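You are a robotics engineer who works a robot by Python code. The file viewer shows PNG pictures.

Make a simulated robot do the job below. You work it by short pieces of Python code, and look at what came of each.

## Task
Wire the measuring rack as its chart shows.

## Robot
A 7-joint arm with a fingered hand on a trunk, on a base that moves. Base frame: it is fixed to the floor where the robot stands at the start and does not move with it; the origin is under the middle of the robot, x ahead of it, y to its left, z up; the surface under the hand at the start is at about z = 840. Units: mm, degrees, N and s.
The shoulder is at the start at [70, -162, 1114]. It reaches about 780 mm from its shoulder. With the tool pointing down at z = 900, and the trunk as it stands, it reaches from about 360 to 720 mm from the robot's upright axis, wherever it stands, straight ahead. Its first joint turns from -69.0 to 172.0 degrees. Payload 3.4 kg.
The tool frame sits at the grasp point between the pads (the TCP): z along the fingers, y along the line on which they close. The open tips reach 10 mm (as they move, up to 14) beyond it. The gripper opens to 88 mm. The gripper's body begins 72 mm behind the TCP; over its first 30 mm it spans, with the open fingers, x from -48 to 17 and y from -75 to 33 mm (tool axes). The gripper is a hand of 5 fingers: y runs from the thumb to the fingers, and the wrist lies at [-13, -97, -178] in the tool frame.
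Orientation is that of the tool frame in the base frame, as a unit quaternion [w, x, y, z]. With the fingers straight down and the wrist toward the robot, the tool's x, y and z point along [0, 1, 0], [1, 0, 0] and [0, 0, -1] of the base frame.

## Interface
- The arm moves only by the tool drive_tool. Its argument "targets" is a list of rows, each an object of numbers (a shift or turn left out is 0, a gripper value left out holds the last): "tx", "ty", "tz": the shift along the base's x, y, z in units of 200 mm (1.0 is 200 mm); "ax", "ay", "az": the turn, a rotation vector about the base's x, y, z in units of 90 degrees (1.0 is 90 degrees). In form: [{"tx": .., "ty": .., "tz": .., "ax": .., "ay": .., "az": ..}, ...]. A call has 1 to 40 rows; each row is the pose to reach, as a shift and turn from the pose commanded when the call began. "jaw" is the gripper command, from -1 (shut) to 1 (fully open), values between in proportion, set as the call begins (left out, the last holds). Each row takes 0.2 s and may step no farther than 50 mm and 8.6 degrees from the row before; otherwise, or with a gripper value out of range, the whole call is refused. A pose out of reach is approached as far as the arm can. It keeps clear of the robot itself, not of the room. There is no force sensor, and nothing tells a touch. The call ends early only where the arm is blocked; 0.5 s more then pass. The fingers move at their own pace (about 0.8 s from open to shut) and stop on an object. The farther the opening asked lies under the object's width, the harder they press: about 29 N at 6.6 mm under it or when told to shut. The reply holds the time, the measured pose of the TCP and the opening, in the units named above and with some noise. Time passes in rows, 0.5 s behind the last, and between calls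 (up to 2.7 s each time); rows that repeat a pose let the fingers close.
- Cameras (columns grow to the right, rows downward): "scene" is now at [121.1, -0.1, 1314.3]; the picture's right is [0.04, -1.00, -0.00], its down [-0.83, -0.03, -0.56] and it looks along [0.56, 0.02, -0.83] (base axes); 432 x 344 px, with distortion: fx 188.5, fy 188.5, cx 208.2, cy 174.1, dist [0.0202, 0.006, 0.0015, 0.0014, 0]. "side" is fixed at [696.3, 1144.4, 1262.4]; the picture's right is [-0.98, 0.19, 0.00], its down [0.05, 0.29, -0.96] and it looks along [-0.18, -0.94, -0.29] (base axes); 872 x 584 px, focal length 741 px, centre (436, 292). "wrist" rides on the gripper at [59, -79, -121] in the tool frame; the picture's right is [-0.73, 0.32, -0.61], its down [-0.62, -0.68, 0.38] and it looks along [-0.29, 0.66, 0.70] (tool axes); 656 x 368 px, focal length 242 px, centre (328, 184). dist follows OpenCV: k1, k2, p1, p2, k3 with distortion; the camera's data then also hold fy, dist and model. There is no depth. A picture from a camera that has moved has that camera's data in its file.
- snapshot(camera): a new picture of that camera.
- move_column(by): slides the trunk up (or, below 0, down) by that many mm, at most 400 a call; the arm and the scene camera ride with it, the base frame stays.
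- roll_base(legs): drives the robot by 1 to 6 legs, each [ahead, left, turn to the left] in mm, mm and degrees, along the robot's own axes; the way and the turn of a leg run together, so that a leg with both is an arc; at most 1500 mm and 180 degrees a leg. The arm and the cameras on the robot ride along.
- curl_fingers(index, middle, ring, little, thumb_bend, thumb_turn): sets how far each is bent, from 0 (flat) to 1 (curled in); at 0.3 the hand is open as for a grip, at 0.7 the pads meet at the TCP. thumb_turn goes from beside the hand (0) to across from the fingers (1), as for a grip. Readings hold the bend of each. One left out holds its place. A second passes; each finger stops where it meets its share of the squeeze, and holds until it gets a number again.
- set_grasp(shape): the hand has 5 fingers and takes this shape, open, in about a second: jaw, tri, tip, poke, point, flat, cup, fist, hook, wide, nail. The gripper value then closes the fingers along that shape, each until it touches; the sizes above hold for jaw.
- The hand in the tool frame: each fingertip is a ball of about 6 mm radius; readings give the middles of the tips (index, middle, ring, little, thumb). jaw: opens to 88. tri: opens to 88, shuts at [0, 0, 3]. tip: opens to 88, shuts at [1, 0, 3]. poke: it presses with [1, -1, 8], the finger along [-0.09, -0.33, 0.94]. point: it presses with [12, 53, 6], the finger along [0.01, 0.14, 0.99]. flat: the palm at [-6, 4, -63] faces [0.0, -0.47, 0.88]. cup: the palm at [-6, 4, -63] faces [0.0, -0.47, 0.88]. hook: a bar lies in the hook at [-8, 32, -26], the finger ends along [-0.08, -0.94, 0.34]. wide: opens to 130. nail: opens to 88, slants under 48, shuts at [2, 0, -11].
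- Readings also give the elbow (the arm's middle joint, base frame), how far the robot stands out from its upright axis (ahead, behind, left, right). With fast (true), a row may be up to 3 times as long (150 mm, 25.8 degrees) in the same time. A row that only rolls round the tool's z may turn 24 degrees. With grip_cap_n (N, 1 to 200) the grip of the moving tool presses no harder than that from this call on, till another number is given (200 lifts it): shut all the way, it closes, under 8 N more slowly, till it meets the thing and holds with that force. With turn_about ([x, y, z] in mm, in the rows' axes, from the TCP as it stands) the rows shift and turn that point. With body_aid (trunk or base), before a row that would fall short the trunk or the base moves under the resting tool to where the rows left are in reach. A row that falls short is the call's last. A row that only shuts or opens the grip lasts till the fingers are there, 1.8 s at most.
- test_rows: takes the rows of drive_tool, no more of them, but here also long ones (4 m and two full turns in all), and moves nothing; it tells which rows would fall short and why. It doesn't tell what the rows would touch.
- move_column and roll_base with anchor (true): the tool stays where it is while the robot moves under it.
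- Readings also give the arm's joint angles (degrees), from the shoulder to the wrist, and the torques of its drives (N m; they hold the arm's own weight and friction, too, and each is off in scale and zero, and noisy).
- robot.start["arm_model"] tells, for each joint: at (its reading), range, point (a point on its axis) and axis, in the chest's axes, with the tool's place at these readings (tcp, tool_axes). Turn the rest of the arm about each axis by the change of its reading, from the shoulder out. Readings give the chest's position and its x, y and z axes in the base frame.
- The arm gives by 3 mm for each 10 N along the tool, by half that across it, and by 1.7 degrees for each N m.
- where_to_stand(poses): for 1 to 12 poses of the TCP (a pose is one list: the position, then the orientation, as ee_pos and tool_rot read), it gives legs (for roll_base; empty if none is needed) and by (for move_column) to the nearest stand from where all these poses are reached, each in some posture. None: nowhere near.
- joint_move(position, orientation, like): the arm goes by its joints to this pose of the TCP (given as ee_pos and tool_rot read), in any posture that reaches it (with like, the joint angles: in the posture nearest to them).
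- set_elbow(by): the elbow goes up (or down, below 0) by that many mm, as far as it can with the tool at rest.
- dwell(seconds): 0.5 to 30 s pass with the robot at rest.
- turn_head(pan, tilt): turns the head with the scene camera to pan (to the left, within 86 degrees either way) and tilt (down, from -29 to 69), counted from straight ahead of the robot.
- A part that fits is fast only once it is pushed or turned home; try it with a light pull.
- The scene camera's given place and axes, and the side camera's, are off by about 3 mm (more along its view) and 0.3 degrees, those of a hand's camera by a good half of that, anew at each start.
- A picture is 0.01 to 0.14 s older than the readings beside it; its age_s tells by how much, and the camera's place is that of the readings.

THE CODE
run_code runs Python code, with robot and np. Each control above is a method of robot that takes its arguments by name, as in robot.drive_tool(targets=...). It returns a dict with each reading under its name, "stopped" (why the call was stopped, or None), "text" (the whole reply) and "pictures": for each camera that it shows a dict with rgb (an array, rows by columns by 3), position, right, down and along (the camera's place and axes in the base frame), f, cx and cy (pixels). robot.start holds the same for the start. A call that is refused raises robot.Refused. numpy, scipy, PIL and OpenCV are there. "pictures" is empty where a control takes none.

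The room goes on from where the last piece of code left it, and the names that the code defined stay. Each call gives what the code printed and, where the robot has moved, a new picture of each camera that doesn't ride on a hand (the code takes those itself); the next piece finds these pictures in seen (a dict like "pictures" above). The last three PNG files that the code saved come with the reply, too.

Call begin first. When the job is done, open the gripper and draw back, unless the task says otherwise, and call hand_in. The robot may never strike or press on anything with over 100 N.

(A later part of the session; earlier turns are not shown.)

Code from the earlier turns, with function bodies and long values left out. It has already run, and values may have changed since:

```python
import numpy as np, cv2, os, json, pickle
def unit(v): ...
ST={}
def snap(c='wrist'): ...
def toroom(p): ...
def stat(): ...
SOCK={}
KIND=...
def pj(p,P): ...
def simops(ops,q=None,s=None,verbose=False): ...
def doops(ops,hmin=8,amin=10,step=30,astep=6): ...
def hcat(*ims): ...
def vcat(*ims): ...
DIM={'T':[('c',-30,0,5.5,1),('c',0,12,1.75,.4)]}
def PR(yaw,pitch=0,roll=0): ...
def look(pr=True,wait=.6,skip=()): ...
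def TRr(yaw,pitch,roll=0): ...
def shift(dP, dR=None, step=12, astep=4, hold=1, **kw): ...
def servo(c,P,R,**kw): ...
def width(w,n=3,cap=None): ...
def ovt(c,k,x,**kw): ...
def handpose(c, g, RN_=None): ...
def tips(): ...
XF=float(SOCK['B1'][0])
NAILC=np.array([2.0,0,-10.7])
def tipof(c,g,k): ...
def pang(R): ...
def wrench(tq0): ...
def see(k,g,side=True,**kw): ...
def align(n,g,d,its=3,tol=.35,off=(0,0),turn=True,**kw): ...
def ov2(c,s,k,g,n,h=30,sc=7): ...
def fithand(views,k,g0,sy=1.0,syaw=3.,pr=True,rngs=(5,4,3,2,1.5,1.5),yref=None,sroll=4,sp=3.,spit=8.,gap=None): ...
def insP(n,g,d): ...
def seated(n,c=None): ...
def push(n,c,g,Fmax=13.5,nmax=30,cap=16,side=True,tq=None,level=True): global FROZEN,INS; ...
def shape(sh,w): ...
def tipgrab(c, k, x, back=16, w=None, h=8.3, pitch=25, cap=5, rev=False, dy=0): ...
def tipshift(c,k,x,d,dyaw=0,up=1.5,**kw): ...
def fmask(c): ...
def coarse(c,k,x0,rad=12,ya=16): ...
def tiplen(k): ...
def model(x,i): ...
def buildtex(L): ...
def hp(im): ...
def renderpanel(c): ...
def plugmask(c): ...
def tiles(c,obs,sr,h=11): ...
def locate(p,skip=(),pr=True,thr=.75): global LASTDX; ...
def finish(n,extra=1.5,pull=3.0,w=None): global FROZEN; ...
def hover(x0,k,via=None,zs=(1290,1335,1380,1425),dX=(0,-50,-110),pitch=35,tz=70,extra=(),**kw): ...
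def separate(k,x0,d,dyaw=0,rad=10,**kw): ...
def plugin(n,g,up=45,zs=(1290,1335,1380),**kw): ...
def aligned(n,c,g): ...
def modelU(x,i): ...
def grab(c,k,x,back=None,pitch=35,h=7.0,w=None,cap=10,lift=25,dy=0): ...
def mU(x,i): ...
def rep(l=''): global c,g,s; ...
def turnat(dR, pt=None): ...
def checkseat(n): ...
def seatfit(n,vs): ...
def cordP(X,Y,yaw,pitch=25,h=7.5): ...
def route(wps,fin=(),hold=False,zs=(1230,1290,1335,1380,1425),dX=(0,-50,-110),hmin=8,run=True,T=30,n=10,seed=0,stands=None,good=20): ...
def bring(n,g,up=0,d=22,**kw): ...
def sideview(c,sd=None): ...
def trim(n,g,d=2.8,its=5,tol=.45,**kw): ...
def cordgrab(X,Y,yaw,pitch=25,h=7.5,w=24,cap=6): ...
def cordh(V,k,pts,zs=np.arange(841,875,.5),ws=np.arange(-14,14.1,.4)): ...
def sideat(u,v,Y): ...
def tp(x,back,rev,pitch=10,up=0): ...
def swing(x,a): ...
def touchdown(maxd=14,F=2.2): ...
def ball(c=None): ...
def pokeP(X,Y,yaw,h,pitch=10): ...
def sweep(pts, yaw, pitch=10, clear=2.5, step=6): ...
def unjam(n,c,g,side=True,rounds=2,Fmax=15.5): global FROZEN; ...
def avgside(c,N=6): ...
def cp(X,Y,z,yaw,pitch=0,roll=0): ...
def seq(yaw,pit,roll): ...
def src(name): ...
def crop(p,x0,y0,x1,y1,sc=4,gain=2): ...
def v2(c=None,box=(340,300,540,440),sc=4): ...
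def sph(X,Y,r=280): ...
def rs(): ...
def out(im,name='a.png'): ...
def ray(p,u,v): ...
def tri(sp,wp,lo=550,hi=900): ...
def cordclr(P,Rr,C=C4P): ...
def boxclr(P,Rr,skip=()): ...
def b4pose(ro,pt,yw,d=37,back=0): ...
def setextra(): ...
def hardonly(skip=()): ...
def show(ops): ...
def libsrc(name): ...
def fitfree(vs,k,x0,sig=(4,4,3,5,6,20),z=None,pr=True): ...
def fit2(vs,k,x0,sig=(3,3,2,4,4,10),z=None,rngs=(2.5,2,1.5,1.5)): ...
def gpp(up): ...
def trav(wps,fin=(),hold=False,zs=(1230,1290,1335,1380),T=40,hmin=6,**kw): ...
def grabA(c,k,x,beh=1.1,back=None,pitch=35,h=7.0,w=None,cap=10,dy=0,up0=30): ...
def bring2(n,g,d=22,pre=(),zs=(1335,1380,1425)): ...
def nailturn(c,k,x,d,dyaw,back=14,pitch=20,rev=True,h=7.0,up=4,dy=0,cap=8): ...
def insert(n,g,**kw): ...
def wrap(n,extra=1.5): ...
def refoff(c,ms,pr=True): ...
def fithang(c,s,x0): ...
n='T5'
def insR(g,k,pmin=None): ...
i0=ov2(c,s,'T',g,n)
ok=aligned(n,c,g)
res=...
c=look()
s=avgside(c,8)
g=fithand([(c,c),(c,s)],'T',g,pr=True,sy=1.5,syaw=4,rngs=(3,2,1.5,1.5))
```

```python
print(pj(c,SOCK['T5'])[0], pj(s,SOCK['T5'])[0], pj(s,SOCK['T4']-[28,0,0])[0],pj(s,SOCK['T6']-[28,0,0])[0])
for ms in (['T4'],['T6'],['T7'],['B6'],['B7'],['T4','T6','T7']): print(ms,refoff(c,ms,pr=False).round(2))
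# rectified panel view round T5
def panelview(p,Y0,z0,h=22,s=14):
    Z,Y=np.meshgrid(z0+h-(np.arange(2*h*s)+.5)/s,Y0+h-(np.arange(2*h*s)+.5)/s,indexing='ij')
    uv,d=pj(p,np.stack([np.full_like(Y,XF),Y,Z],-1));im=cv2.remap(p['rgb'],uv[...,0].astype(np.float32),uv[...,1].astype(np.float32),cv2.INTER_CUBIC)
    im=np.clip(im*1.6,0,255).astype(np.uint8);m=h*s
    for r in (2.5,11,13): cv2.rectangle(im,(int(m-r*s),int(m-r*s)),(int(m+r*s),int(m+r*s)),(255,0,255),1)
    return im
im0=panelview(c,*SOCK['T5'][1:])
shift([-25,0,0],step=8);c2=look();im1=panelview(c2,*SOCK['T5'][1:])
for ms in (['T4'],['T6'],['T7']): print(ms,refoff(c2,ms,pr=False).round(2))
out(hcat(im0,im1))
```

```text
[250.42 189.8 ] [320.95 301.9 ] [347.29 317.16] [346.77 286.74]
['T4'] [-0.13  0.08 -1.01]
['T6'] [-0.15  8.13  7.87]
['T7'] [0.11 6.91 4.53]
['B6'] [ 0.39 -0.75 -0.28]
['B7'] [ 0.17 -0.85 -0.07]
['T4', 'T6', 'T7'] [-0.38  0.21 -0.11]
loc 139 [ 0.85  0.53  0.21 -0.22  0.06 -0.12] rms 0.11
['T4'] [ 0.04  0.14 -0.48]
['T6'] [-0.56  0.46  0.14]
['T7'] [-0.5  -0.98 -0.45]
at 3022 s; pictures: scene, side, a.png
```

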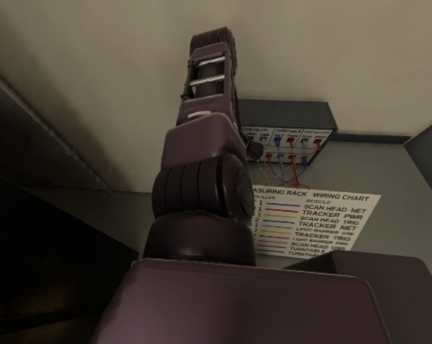

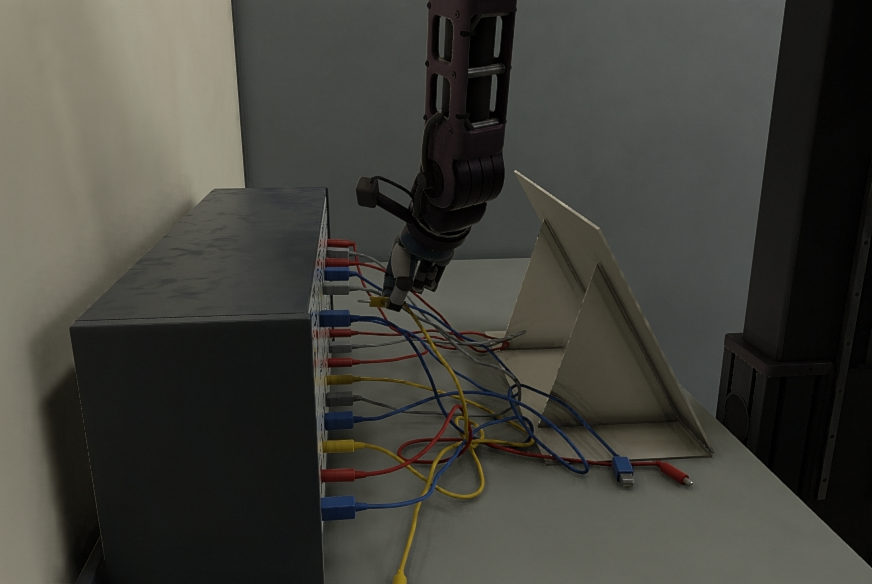

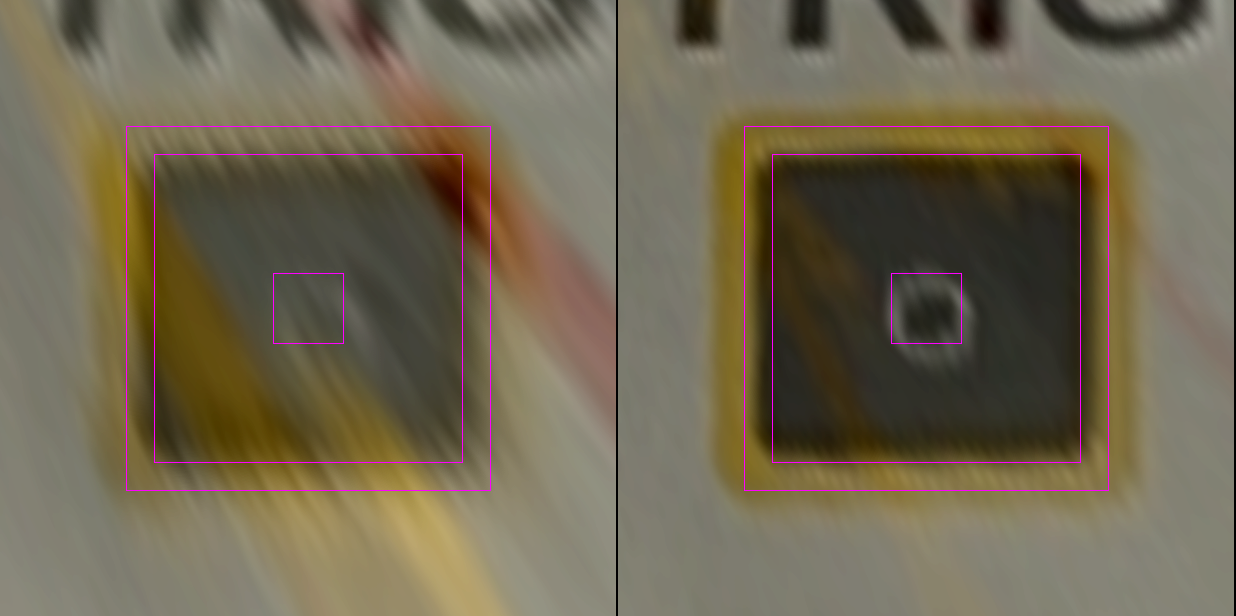

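```python
def see2(k,g,N=6,**kw):
    c=look(pr=False,wait=.5);S=[snap('side') for i in range(N)];s=dict(S[-1]);s['rgb']=np.mean([a['rgb'].astype(float) for a in S],0).round().astype(np.uint8);s=sideview(c,s)
    kw.setdefault('sy',1.5);kw.setdefault('syaw',4);kw.setdefault('rngs',(2,1.5,1.5))
    g=fithand([(c,c),(c,s)],k,g,pr=False,**kw);return c,s,g
def rep(n,c,g):
    print(n,'tip',(tipof(c,g,KIND[n])-SOCK[n]).round(2),'ang',pang(handpose(c,g)[1]).round(1),'g',g.round(1),'loc',c['n'],c['dx'].round(2))
def tipto(n,c,g,d,off=(0,0),gain=1.):
    e=SOCK[n]+[-d,off[0],off[1]]-tipof(c,g,KIND[n]);shift(e*gain,step=5)
c,s,g=see2('T',g);rep(n,c,g)
tipto(n,c,g,16);c,s,g=see2('T',g);rep(n,c,g)
tipto(n,c,g,12);c,s,g=see2('T',g);rep(n,c,g)
i0=ov2(c,s,'T',g,n,h=22,sc=12)
FROZEN=True
try:
    tipto(n,c,g,4);c,s,g=see2('T',g,sp=.7,spit=2,sy=.6,syaw=1.5);rep(n,c,g)
finally: FROZEN=False
out(vcat(i0,ov2(c,s,'T',g,n,h=22,sc=12)))
```

```text
T5 tip [-39.77   0.06  -1.19] ang [2.4 2.8 1.6] g [22.9 -4.3 -3.1  5.7 19.   0.1] loc 141 [ 0.86  0.59  0.16 -0.24  0.06 -0.13]
T5 tip [-16.76  -0.23   1.32] ang [2.4 3.5 1.7] g [22.9 -4.2 -3.5  5.7 19.8  0.1] loc 71 [-0.69  0.59 -0.46 -0.14  0.06 -0.12]
T5 tip [-11.96   0.53  -0.76] ang [2.2 2.8 1.7] g [22.7 -4.3 -3.6  5.5 19.1  0.1] loc 49 [ 0.43  0.45 -1.28 -0.09  0.07 -0.08]
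T5 tip [-2.94 -0.63 -0.33] ang [1.4 2.1 1.5] g [22.5 -4.4 -3.9  4.6 18.3  0.1] loc 0 [ 0.43  0.45 -1.28 -0.09  0.07 -0.08]
at 3026 s; pictures: scene, side, a.png
```

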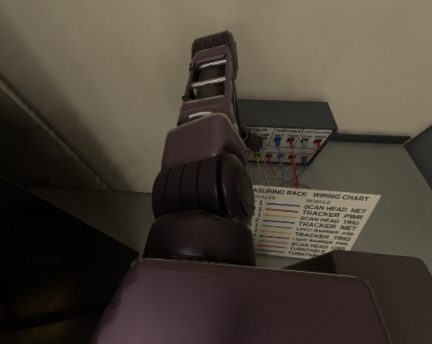

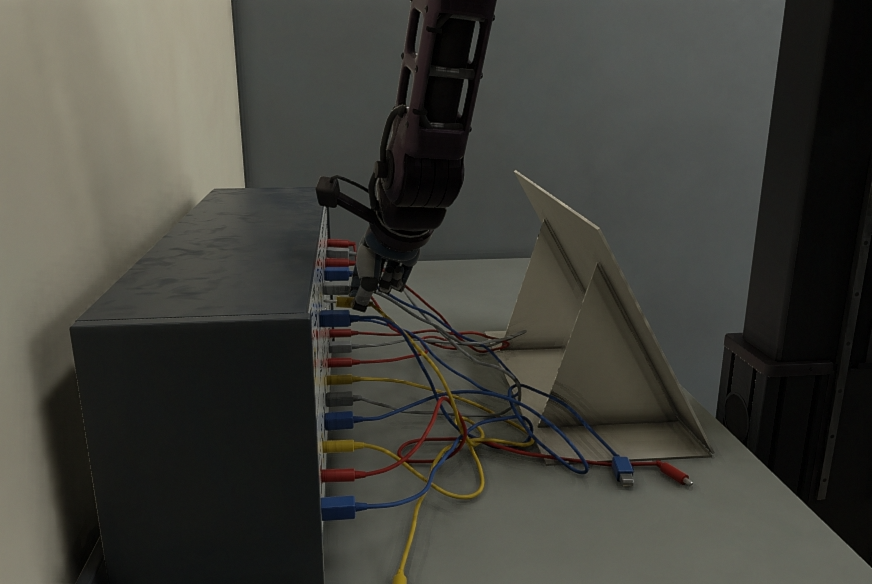

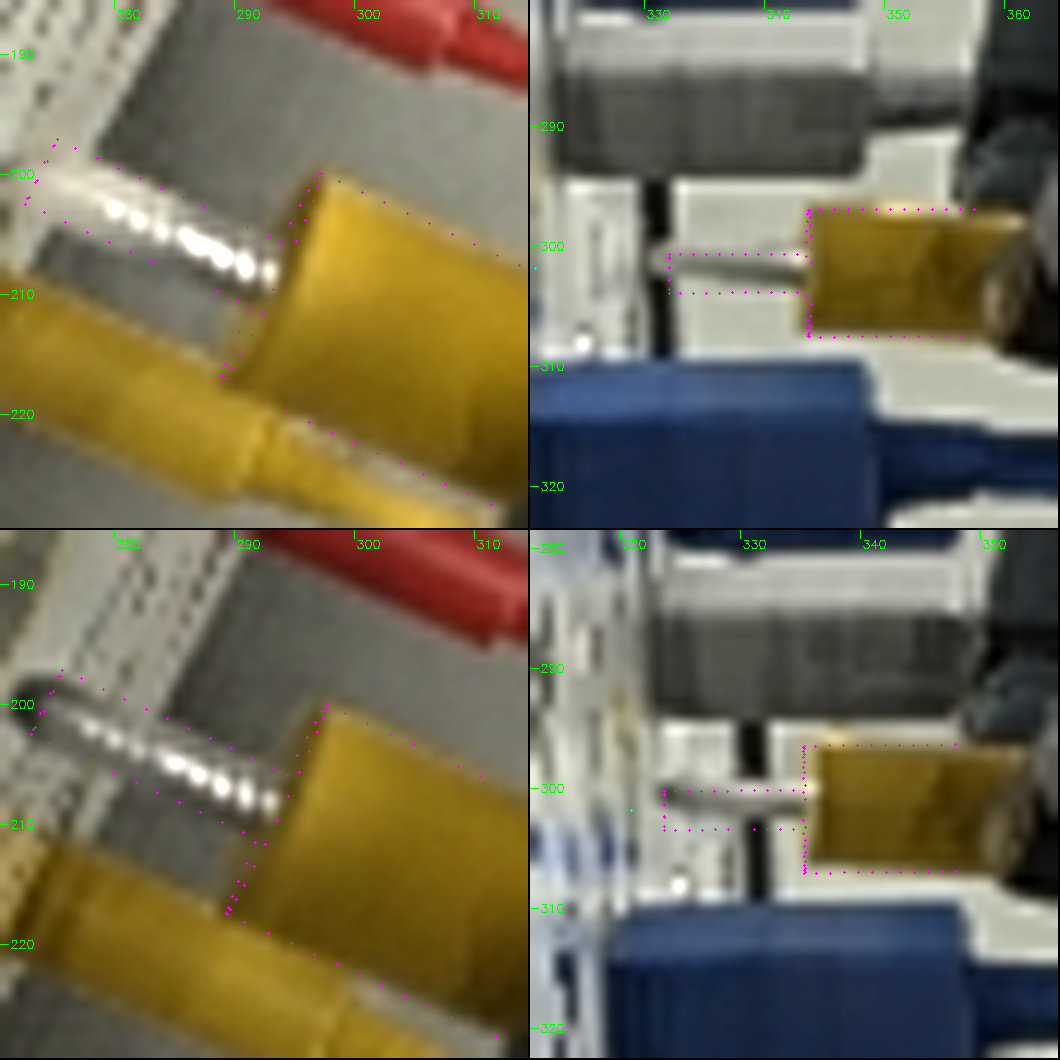

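```python
FROZEN=True
try:
    shift([-.5,-.3,-1.3],step=3);c,s,g=see2('T',g,sp=.7,spit=2,sy=.6,syaw=1.5);rep(n,c,g)
    g3=g.copy();g3[4]+=4;g3[3]+=2.3;g3[2]-=.55;g3[1]-=.3;rep(n,c,g3)
finally: FROZEN=False
out(vcat(ov2(c,s,'T',g,n,h=22,sc=12),ov2(c,s,'T',g3,n,h=22,sc=12)))
```

```text
T5 tip [-4.45  0.52 -0.33] ang [1.8 2.7 1.5] g [23.5 -5.7 -5.8  5.  19.   0.1] loc 0 [ 0.43  0.45 -1.28 -0.09  0.07 -0.08]
T5 tip [-4.7   1.26  1.07] ang [3.8 6.8 2.2] g [23.5 -6.  -6.3  7.3 23.   0.1] loc 0 [ 0.43  0.45 -1.28 -0.09  0.07 -0.08]
at 3027 s; pictures: scene, side, a.png
```

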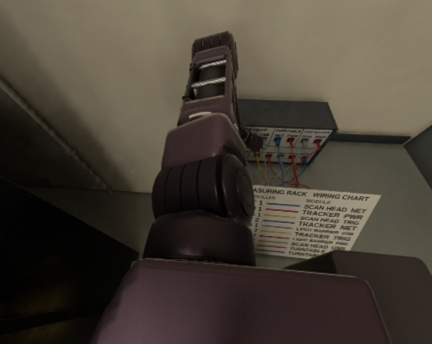

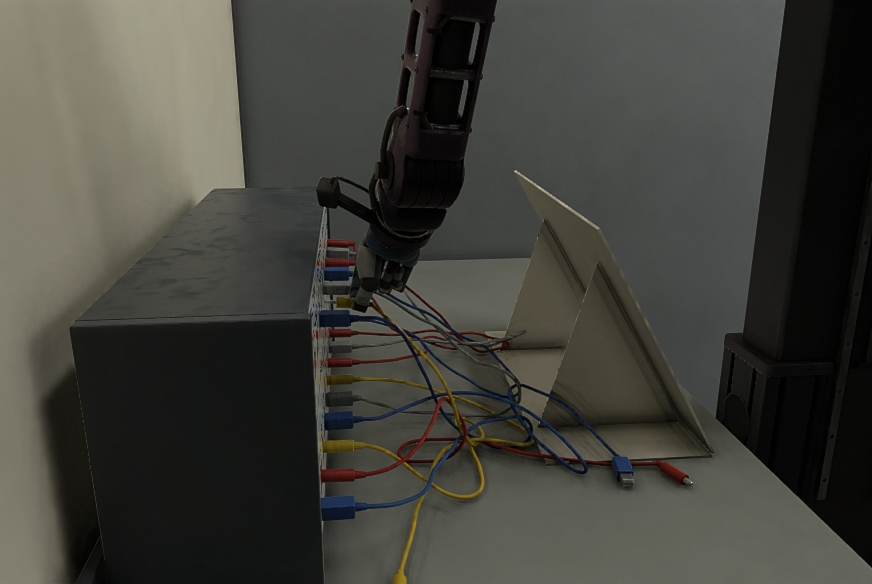

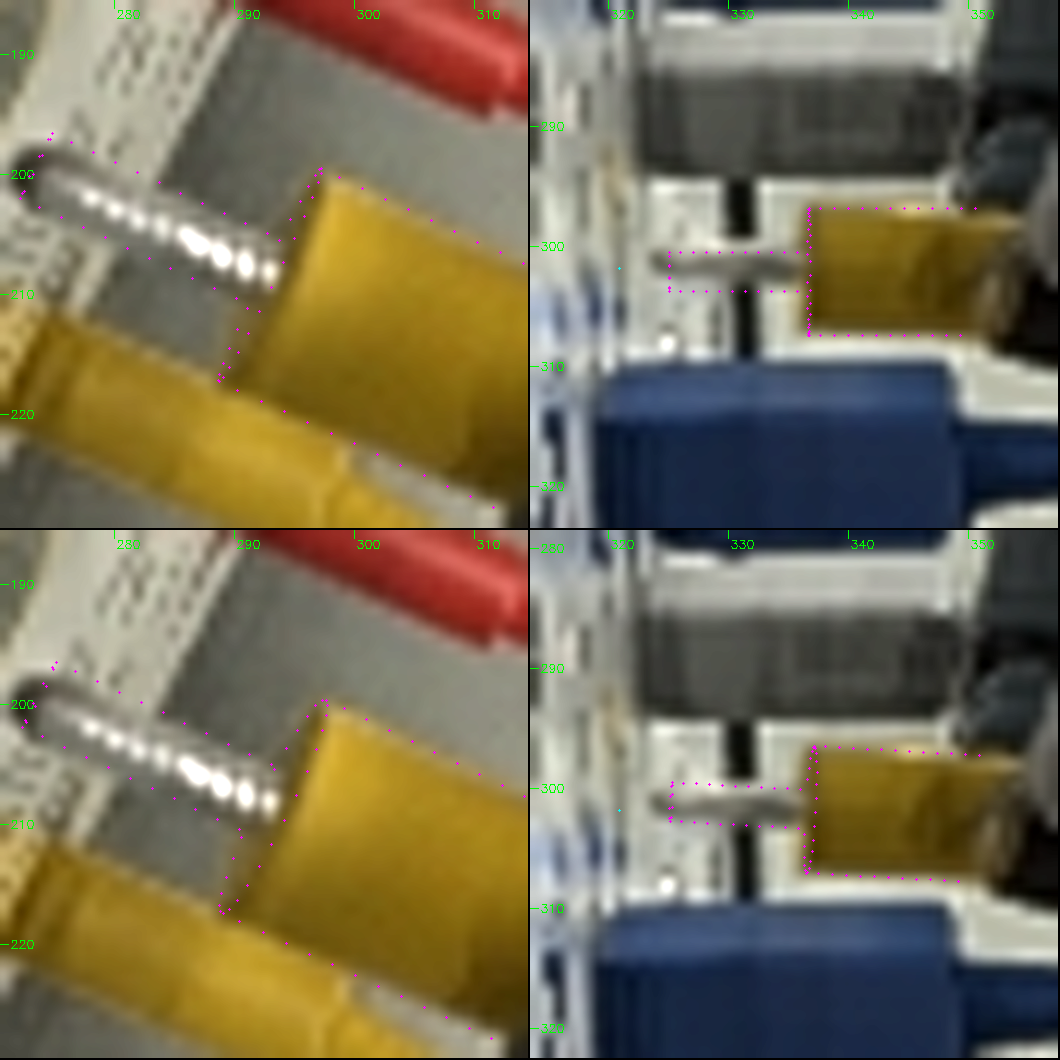

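```python
def perp(n,g,N=4):
    k=KIND[n];E=[]
    for i in range(N):
        c=look(pr=False,wait=.5);g1=fithand([(c,c)],k,g,pr=False,sy=.4,syaw=1,sp=.5,spit=1,rngs=(2,1.5))
        t=tipof(c,g1,k);v=t-toroom(c['position']);nv=unit(np.array([0,-v[2],v[1]]))
        E.append([(t-SOCK[n])@nv,(t-SOCK[n])[0],c['n']])
    print('perp',np.round(E,2).tolist(),'n',nv.round(2));return np.mean(E,0)[0],nv,c
gq=np.array([22.7,-4.5,-3.9,7.3,22.5,0.1])
e,nv,c=perp(n,gq)
s=avgside(c,8);G=s['rgb'].astype(float).mean(2)
print(np.round(G[296:308,323:336]).astype(int))
out(ov2(c,s,'T',gq,n,h=22,sc=12))
```

```text
perp [[-1.14, -3.68, 28.0], [-1.23, -3.74, 28.0], [-2.41, -4.17, 28.0], [-2.28, -4.25, 28.0]] n [ 0.    0.84 -0.54]
[[ 80 101 106  88  89  87  85  28   5  29  98  94  91]
 [ 84  97 104  90  94  95  89  29   4  28  96  91  90]
 [ 87  99 104  90 103  98  95  44   7  26  96  90  88]
 [ 85  98 101  80 108 102  94  42   3  23  91  92  87]
 [ 87  98 100  90 107 110  97  48  22  30  90  93  90]
 [ 90  72  60  60  70  73  79  80  88  80  89  86  78]
 [ 87  42  43  55  58  58  61  58  58  53  52  55  61]
 [ 91  71  60  48  53  54  55  54  52  48  45  44  45]
 [ 90  91 100  84  97  97  84  54  29  32  63  60  62]
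 [ 86  89  98  85  99  97  65  67  14  18  74  92  99]
 [ 84  87  90  91 101  91  52  68  17  17  68  89  97]
 [ 93  85  70  85 100  96  59  70  17  18  73  97  95]]
at 3030 s; pictures: scene, side, a.png
```

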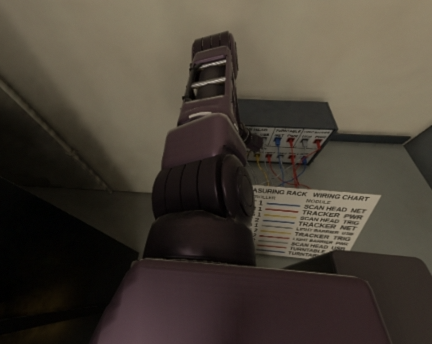

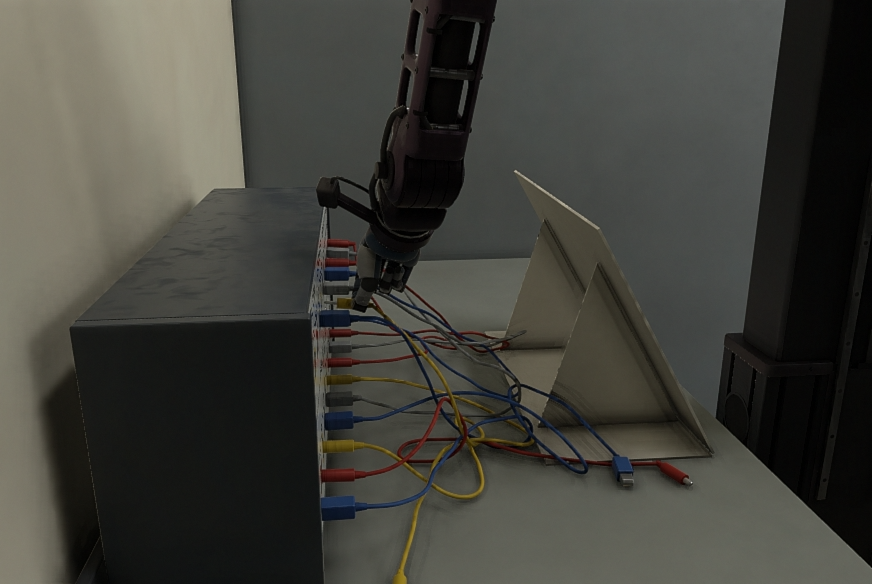

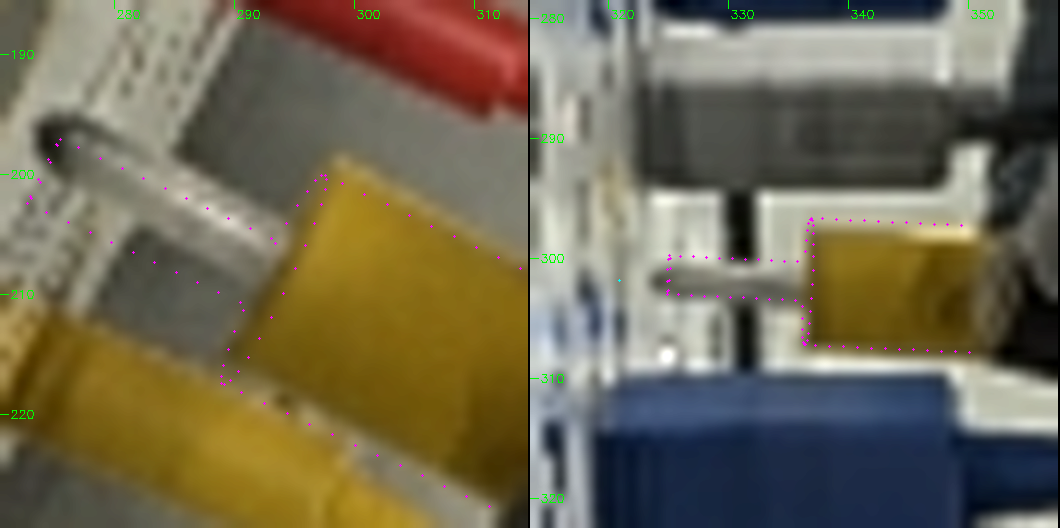

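```python
print(tips())
c,s,g=see2('T',np.array([22.5,-3.5,-3.5,1,21,.1]),rngs=(4,3,2,1.5));rep(n,c,g);print(tips())
out(vcat(ov2(c,s,'T',g,n,h=22,sc=12),hcat(crop(c,250,160,380,290,4,2),crop(s,315,270,400,340,6,2))))
```

```text
(4.3, [2.7, 6.9, -8.5], [1.8, -11.4, -12.4])
T5 tip [-4.76 -3.62 -3.34] ang [-0.6  3.   0.9] g [21.5 -2.3 -1.3  2.4 19.4  0.1] loc 28 [ 0.76  0.    0.64 -0.04  0.1   0.01]
(4.3, [3.0, 6.7, -9.5], [1.5, -10.7, -11.6])
at 3030 s; pictures: scene, side, a.png
```

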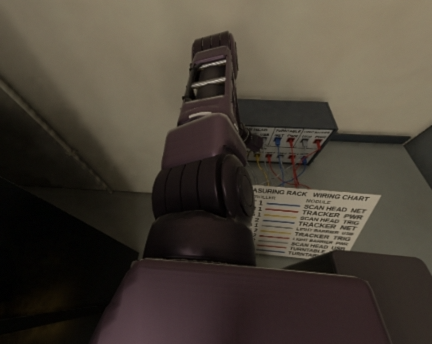

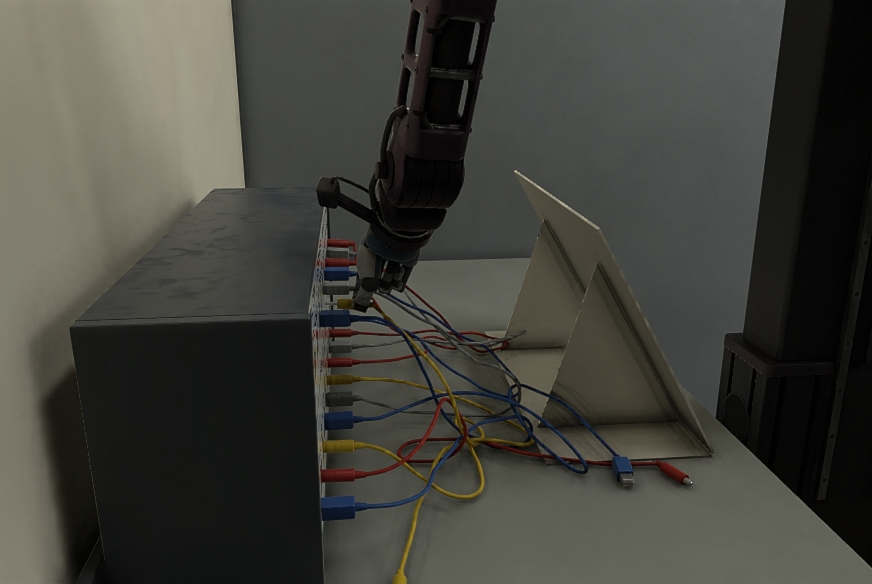

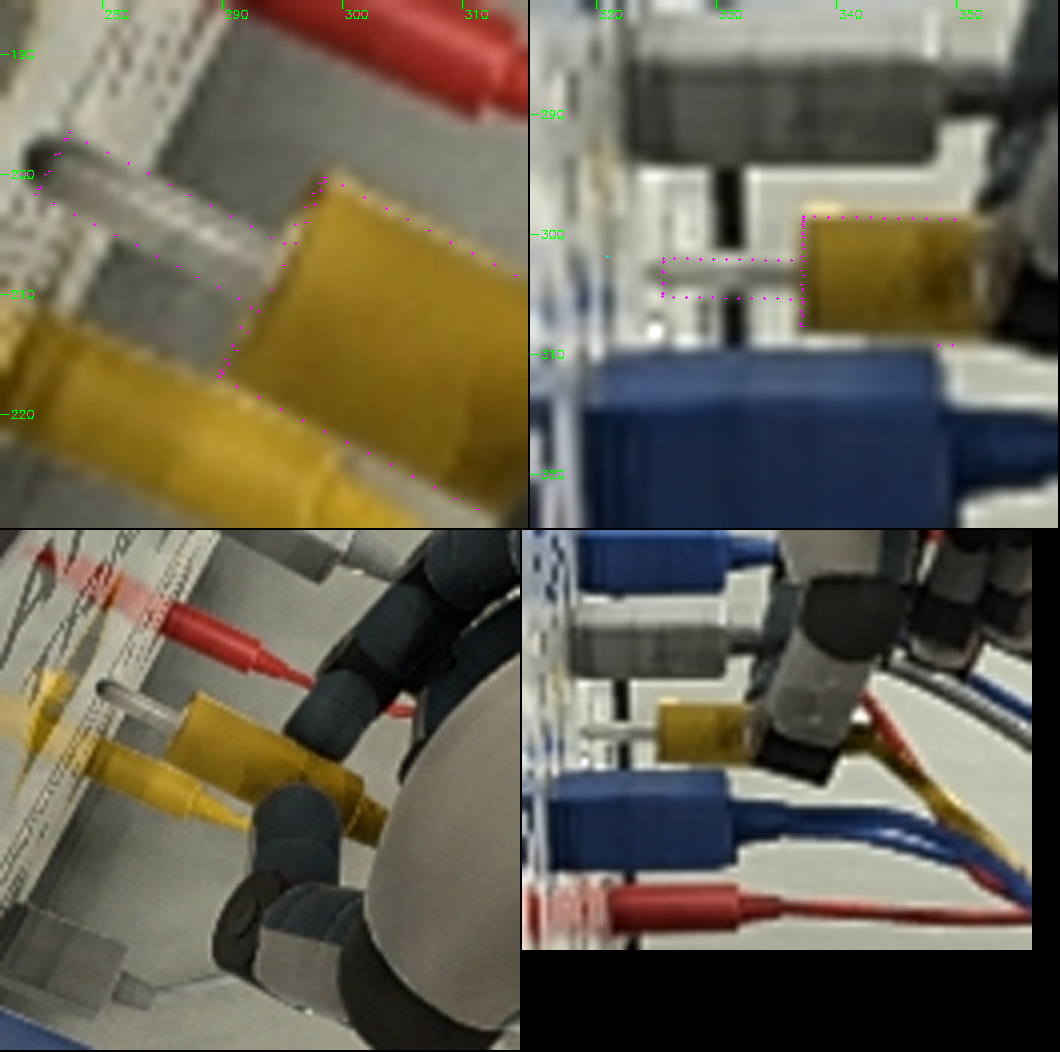

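```python
shift([1,3.2,2.6],step=5)
c,s,g=see2('T',g,N=4);rep(n,c,g);print(tips())
i0=ov2(c,s,'T',g,n,h=22,sc=12)
out(i0)
```

```text
T5 tip [-4.52  1.02 -0.99] ang [1.1 1.5 1.5] g [21.2 -3.5 -1.2  4.3 17.9  0.1] loc 22 [ 1.2   0.73 -0.05 -0.01  0.09  0.01]
(4.2, [3.0, 6.7, -9.5], [1.5, -10.7, -11.6])
at 3031 s; pictures: scene, side, a.png
```

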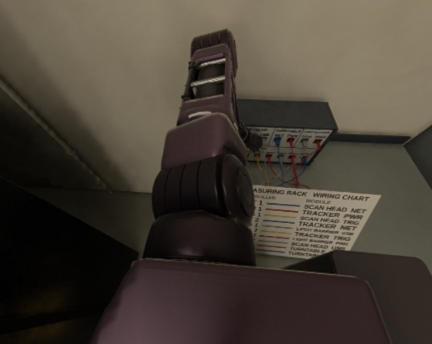

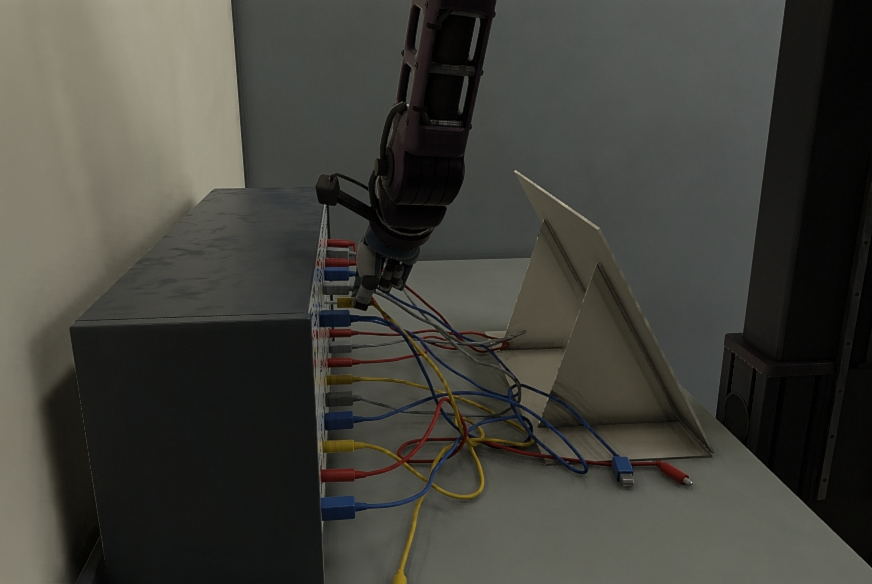

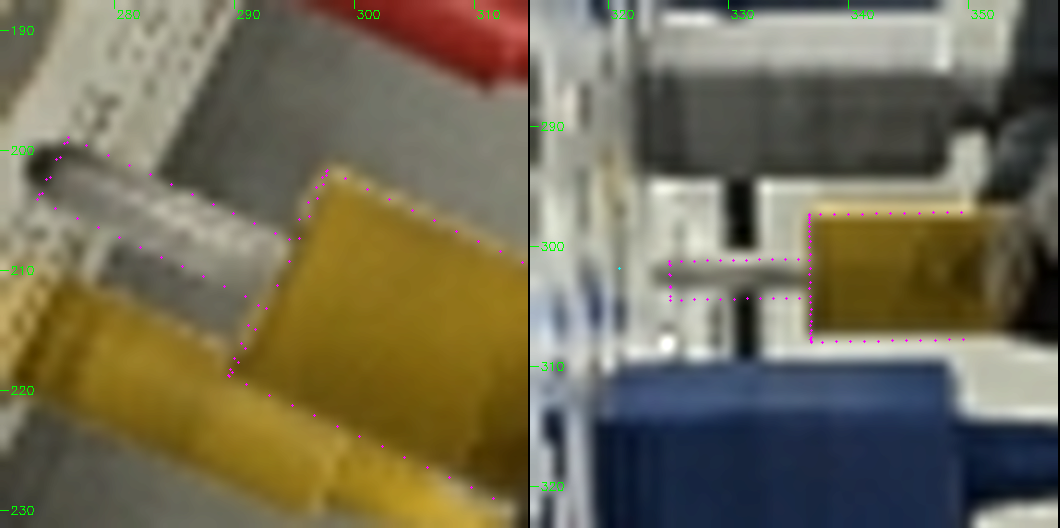

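```python
def hunt(n,d0,offs=((0,0),(-1.2,0),(1.2,0),(0,-1.1),(0,1.1)),depth=3.,Fm=2.6):
    # d0: present distance of the model tip before the panel
    tq0=np.array(ST['joint torques']);cur=np.zeros(2);x=-d0
    for o in offs:
        shift(np.r_[-3-x,np.array(o)-cur],step=3);cur=np.array(o,float);x=-3;H=[];tq0=np.array(ST['joint torques'])
        while x<depth-.01:
            dx=2 if x<-2 else 1.;shift([dx,0,0]);x+=dx;F=wrench(tq0);H.append('%.0f(%.1f,%.0f,%.0f)'%(x,*F))
            if F[0]>Fm: break
        print(o,' '.join(H),tips()[0])
        if F[0]<=Fm or x>=depth-.01: return True,tq0
        if tips()[0]<2.5: return False,tq0
        shift([-3-x,0,0],step=3);x=-3
    return False,tq0
shift([0,-1.3,-.3])
ok,tq=hunt(n,4.5,offs=((0,0),))
FROZEN=True
try: c,s,g=see2('T',g,N=4);rep(n,c,g)
finally: FROZEN=False
print(ok,tips());out(ov2(c,s,'T',g,n,h=22,sc=12))
```

```text
(0, 0) -1(3.0,-1,-4) 4.4
T5 tip [-2.39  3.2  -0.27] ang [5.1 4.2 2.7] g [20.9 -4.8 -1.6  8.5 20.4  0.1] loc 0 [ 1.2   0.73 -0.05 -0.01  0.09  0.01]
False (4.4, [3.0, 6.7, -9.5], [0.4, -11.7, -11.7])
at 3034 s; pictures: scene, side, a.png
```

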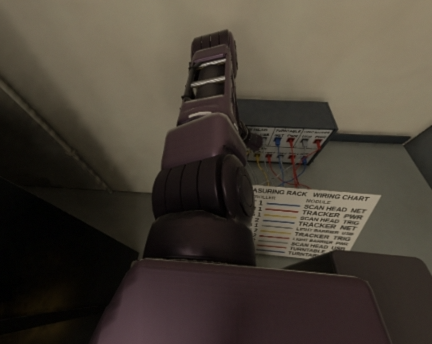

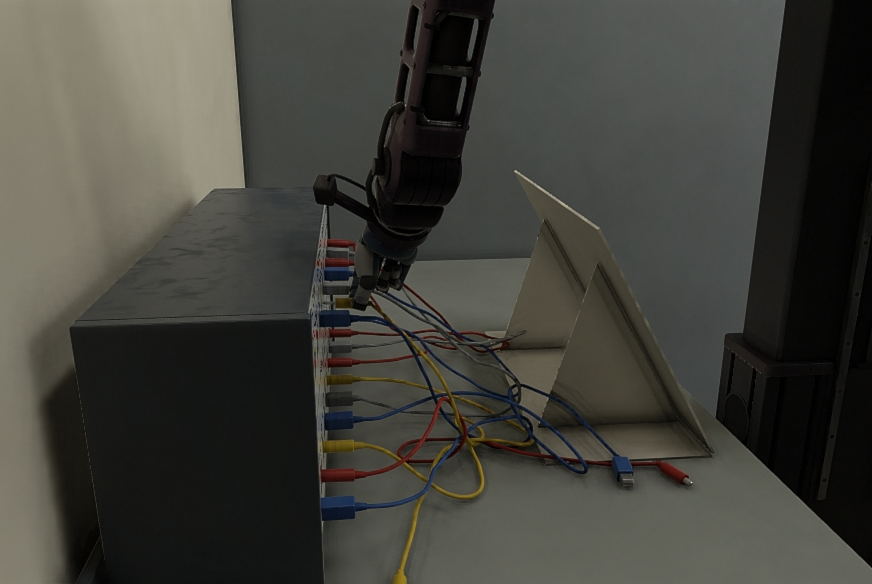

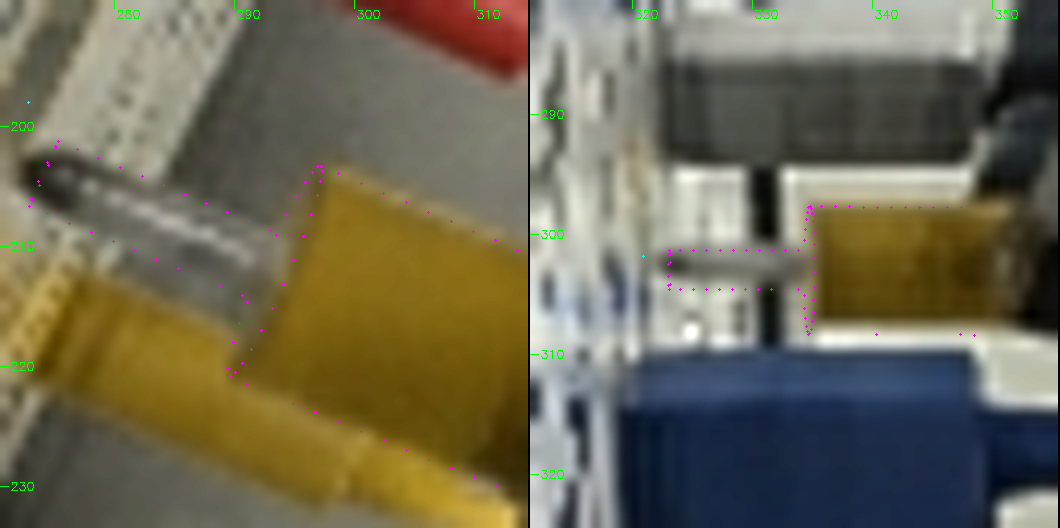

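```python
def quick(n,g,bias=(-.4,-.8),d=3.7,tries=3,its=6,tol=.5):
    global FROZEN
    k=KIND[n]
    for tr in range(tries):
        for it in range(its):
            c,s,g=see2(k,g,N=3,rngs=(3,2,1.5,1.5));t=tipof(c,g,k)-SOCK[n];e=np.r_[-d,bias]-t
            print('  tip',t.round(1),'ang',pang(handpose(c,g)[1])[:2].round(1),'loc',c['n'],'w',tips()[0])
            if tips()[0]<2.5: return c,s,g,'lost',None
            if np.abs(e[1:]).max()<tol and abs(e[0])<1.2 and c['n']>12: break
            shift(e*[1,.85,.85],step=4)
        else: return c,s,g,'noalign',None
        tq0=np.array(ST['joint torques']);shift(np.r_[-t[0]+.2,e[1:]*.5],step=2);FROZEN=True
        try:
            c,s,g=see2(k,g,N=3,sp=1.3);t=tipof(c,g,k)-SOCK[n];F=wrench(tq0);print(' try',t.round(1),F.round(1))
            if F[0]<2.5:
                shift([1.5,0,0]);c,s,g=see2(k,g,N=3,sp=1.3);t=tipof(c,g,k)-SOCK[n];F=wrench(tq0);print(' try',t.round(1),F.round(1))
        finally: FROZEN=False
        if t[0]>.3 and F[0]<5: return c,s,g,'in',tq0
        shift([-5,0,0],step=3)
    return c,s,g,'miss',None
shift([-1.5,0,0])
c,s,g,res,tq=quick(n,g,tries=2);print(res)
i0=ov2(c,s,'T',g,n,h=22,sc=12);out(i0);stat()
```

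```text
tip [-4.1  1.7 -1. ] ang [2.9 0.8] loc 20 w 4.4
  tip [-4.4  0.  -0.8] ang [3.  1.2] loc 21 w 4.4
 try [2.  0.8 0.3] [-0.1  0.7  0.9]
 try [ 1.8 -0.7 -1.9] [1.5 1.2 0.9]
in
t 3038.4 P [ 616.5  416.2 1005.4] ypr [-2.8 18.9  0.2] q [ -29.   94.  -76.   84.   82.  -25. -162.] elb [ 473.  580. 1415.] w 4.7 stand [   6.  505.   90. 1424.] clr ('rack', 78.7)
at 3038 s; pictures: scene, side, a.png
```

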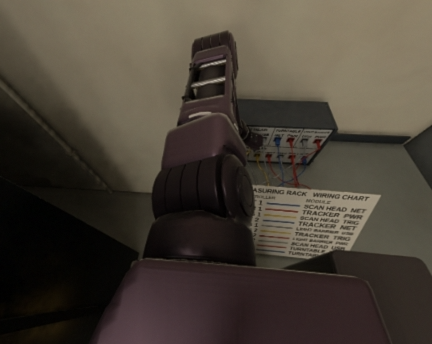

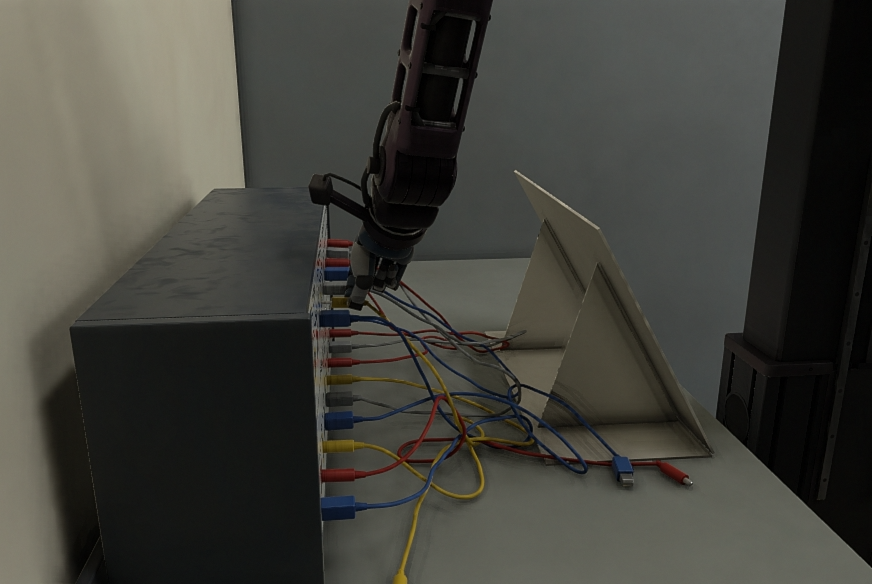

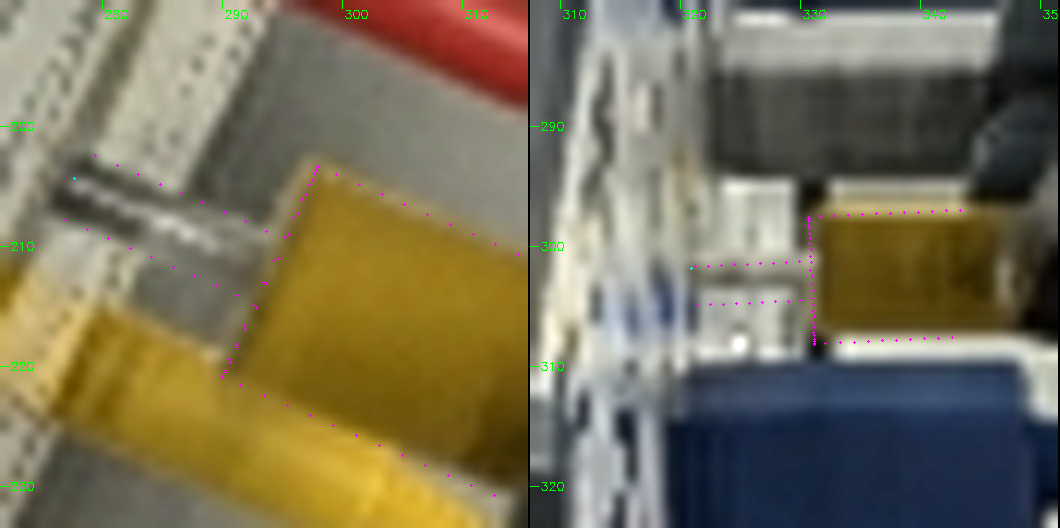

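```python
FROZEN=True
c,s,g,res=push(n,c,g,cap=10,tq=tq,level=False)
print(res,tips());stat();out(ov2(c,s,'T',g,n,h=26,sc=10))
```

```text
1.8(1,1,1) 1.8(4,1,-1) 1.6(4,1,-0) 2.4(6,0,-0) 2.8(7,1,-0) 3.5(4,-1,-0) 3.8(-0,-1,-0)
push: lost F [-0.4 -0.7 -0.3] ang [ 0.4 10.6  1.3] g [12.6 -1.4 -0.8  3.6 26.7  0.1] gap 0.3 fingers -21.8
lost (1.5, [4.1, 1.8, -13.5], [2.1, -7.8, -11.8])
t 3045.6 P [ 625.5  419.2 1005.7] ypr [-2.8 18.9  0.2] q [ -28.   94.  -76.   81.   86.  -24. -167.] elb [ 475.  580. 1416.] w 1.5 stand [   4.  505.   90. 1423.] clr ('rack', 73.6)
at 3046 s; pictures: scene, side, a.png
```

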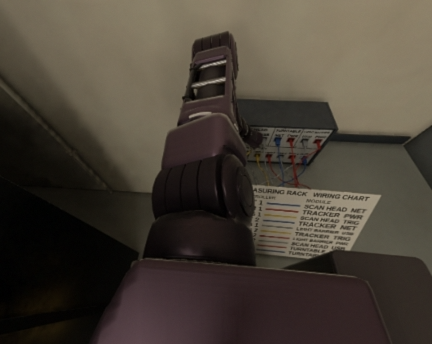

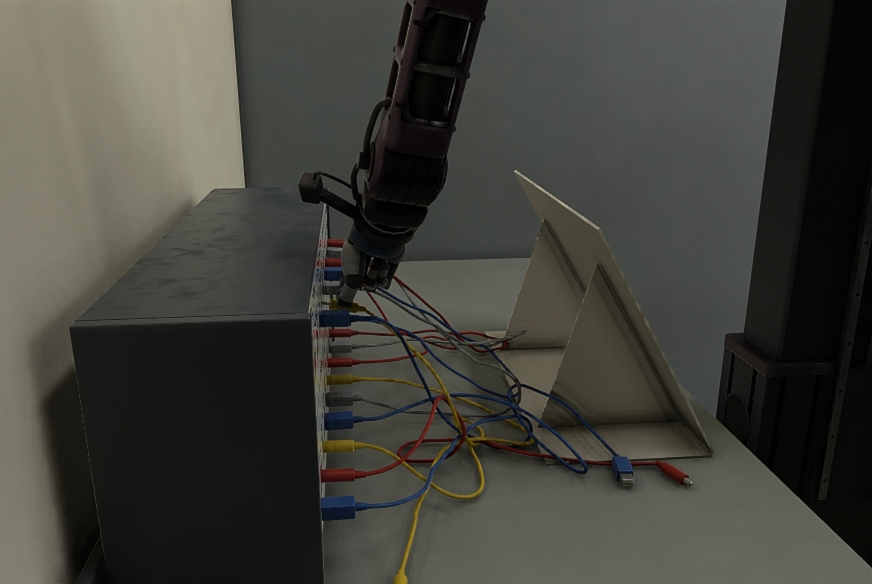

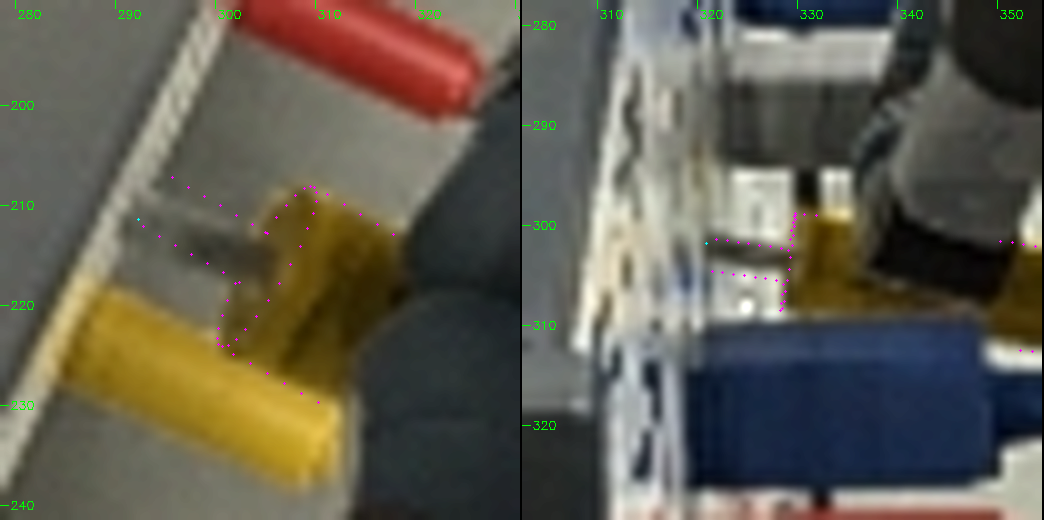

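```python
o,Rp=handpose(c,g);print(o-SOCK[n],NAILC)
shift([0,0,2.5]);width(22,5,cap=200);shift([-22,0,10],step=5)
FROZEN=False
c=look();s=avgside(c,6);s2=sideview(c,dict(s)) if False else s
x=fit2([c,s],'T',np.r_[o,0,10,0],rngs=(3,2,1.5,1.5));print((x[:3]-SOCK[n]).round(1),x[3:].round(1),tips())
out(hcat(ovt(c,'T',x,h=30,s=8,gain=2),ovt(s,'T',x,h=30,s=8,gain=2)));stat()
```

```text
[-8.52 -3.17 -3.8 ] [  2.    0.  -10.7]
loc 31 [ 0.02 -0.37  1.83 -0.11  0.16 -0.05] rms 0.14
fit n [94, 89] med 0.16
[-10.5  -0.7  -2.4] [0.3 7.2 2.2] (22.0, [2.4, 17.0, -10.9], [2.1, -18.3, -11.4])
t 3050.1 P [ 603.6  417.4 1017. ] ypr [-2.8 18.9  0.2] q [ -29.   97.  -76.   90.   76.  -24. -154.] elb [ 476.  587. 1430.] w 22.0 stand [   6.  504.   90. 1423.] clr ('rack', 95.5)
at 3050 s; pictures: scene, side, a.png
```

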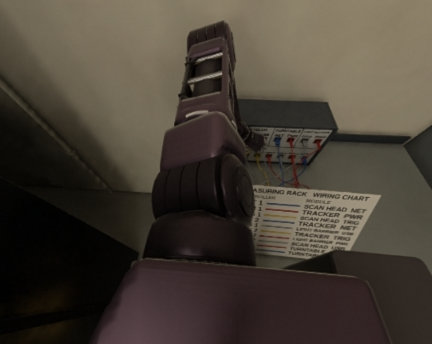

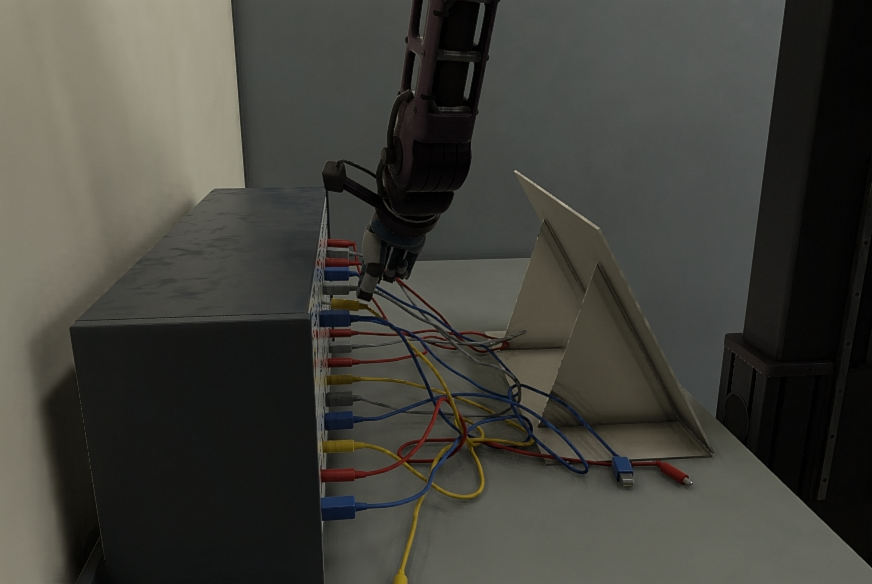

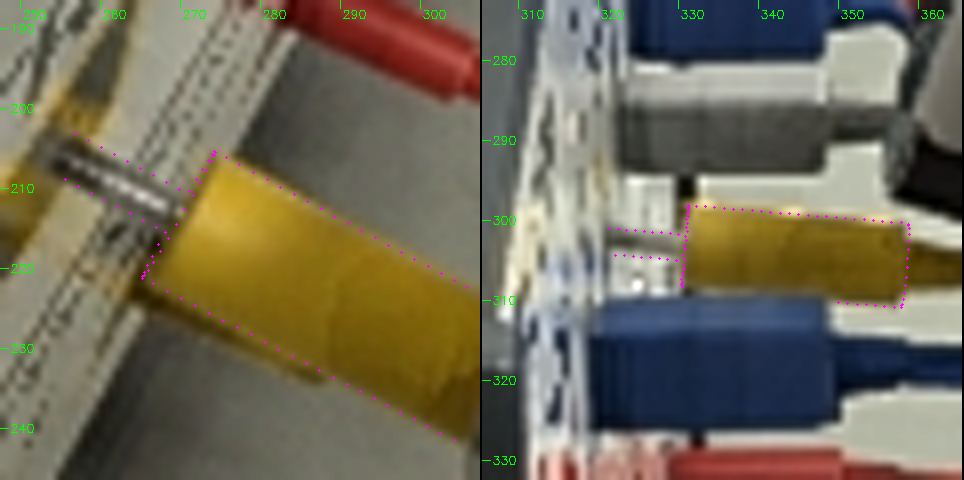

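```python
Rr=TRr(0,20);tc=NAILC+[0,-1.0,0]
gpt=x[:3]-PR(*x[3:6])[:,0]*21+[0,0,-.4]
servo(c,gpt+[-3,0,9]-Rr@tc,Rr,step=4);c=look(pr=False,wait=.5)
servo(c,gpt-Rr@tc,Rr,step=3);c=look(pr=True,wait=.5);e=gpt-Rr@tc-c['P'];print('err',e.round(1))
if c['n']>12 and np.abs(e).max()>.5: shift(e*.8)
c0=look(pr=True,wait=.5);s0=avgside(c0,4)
print('err',(gpt-Rr@tc-c0['P']).round(1))
out(hcat(ovt(c0,'T',x,h=40,s=7,gain=2),ovt(s0,'T',x,h=30,s=8,gain=2)));stat()
```

```text
loc 21 [-0.73  0.37 -0.15 -0.04  0.07 -0.03] rms 0.18
err [-0.  -0.   0.5]
loc 19 [-0.69  0.36 -0.12 -0.04  0.1  -0.08] rms 0.1
err [-0.  -0.   0.3]
t 3054.1 P [617.9 419.9 997.4] ypr [-0.3 20.2 -0. ] q [ -28.   93.  -75.   84.   72.  -26. -155.] elb [ 472.  575. 1411.] w 22.0 stand [   6.  504.   90. 1423.] clr ('rack', 78.0)
at 3054 s; pictures: scene, side, a.png
```

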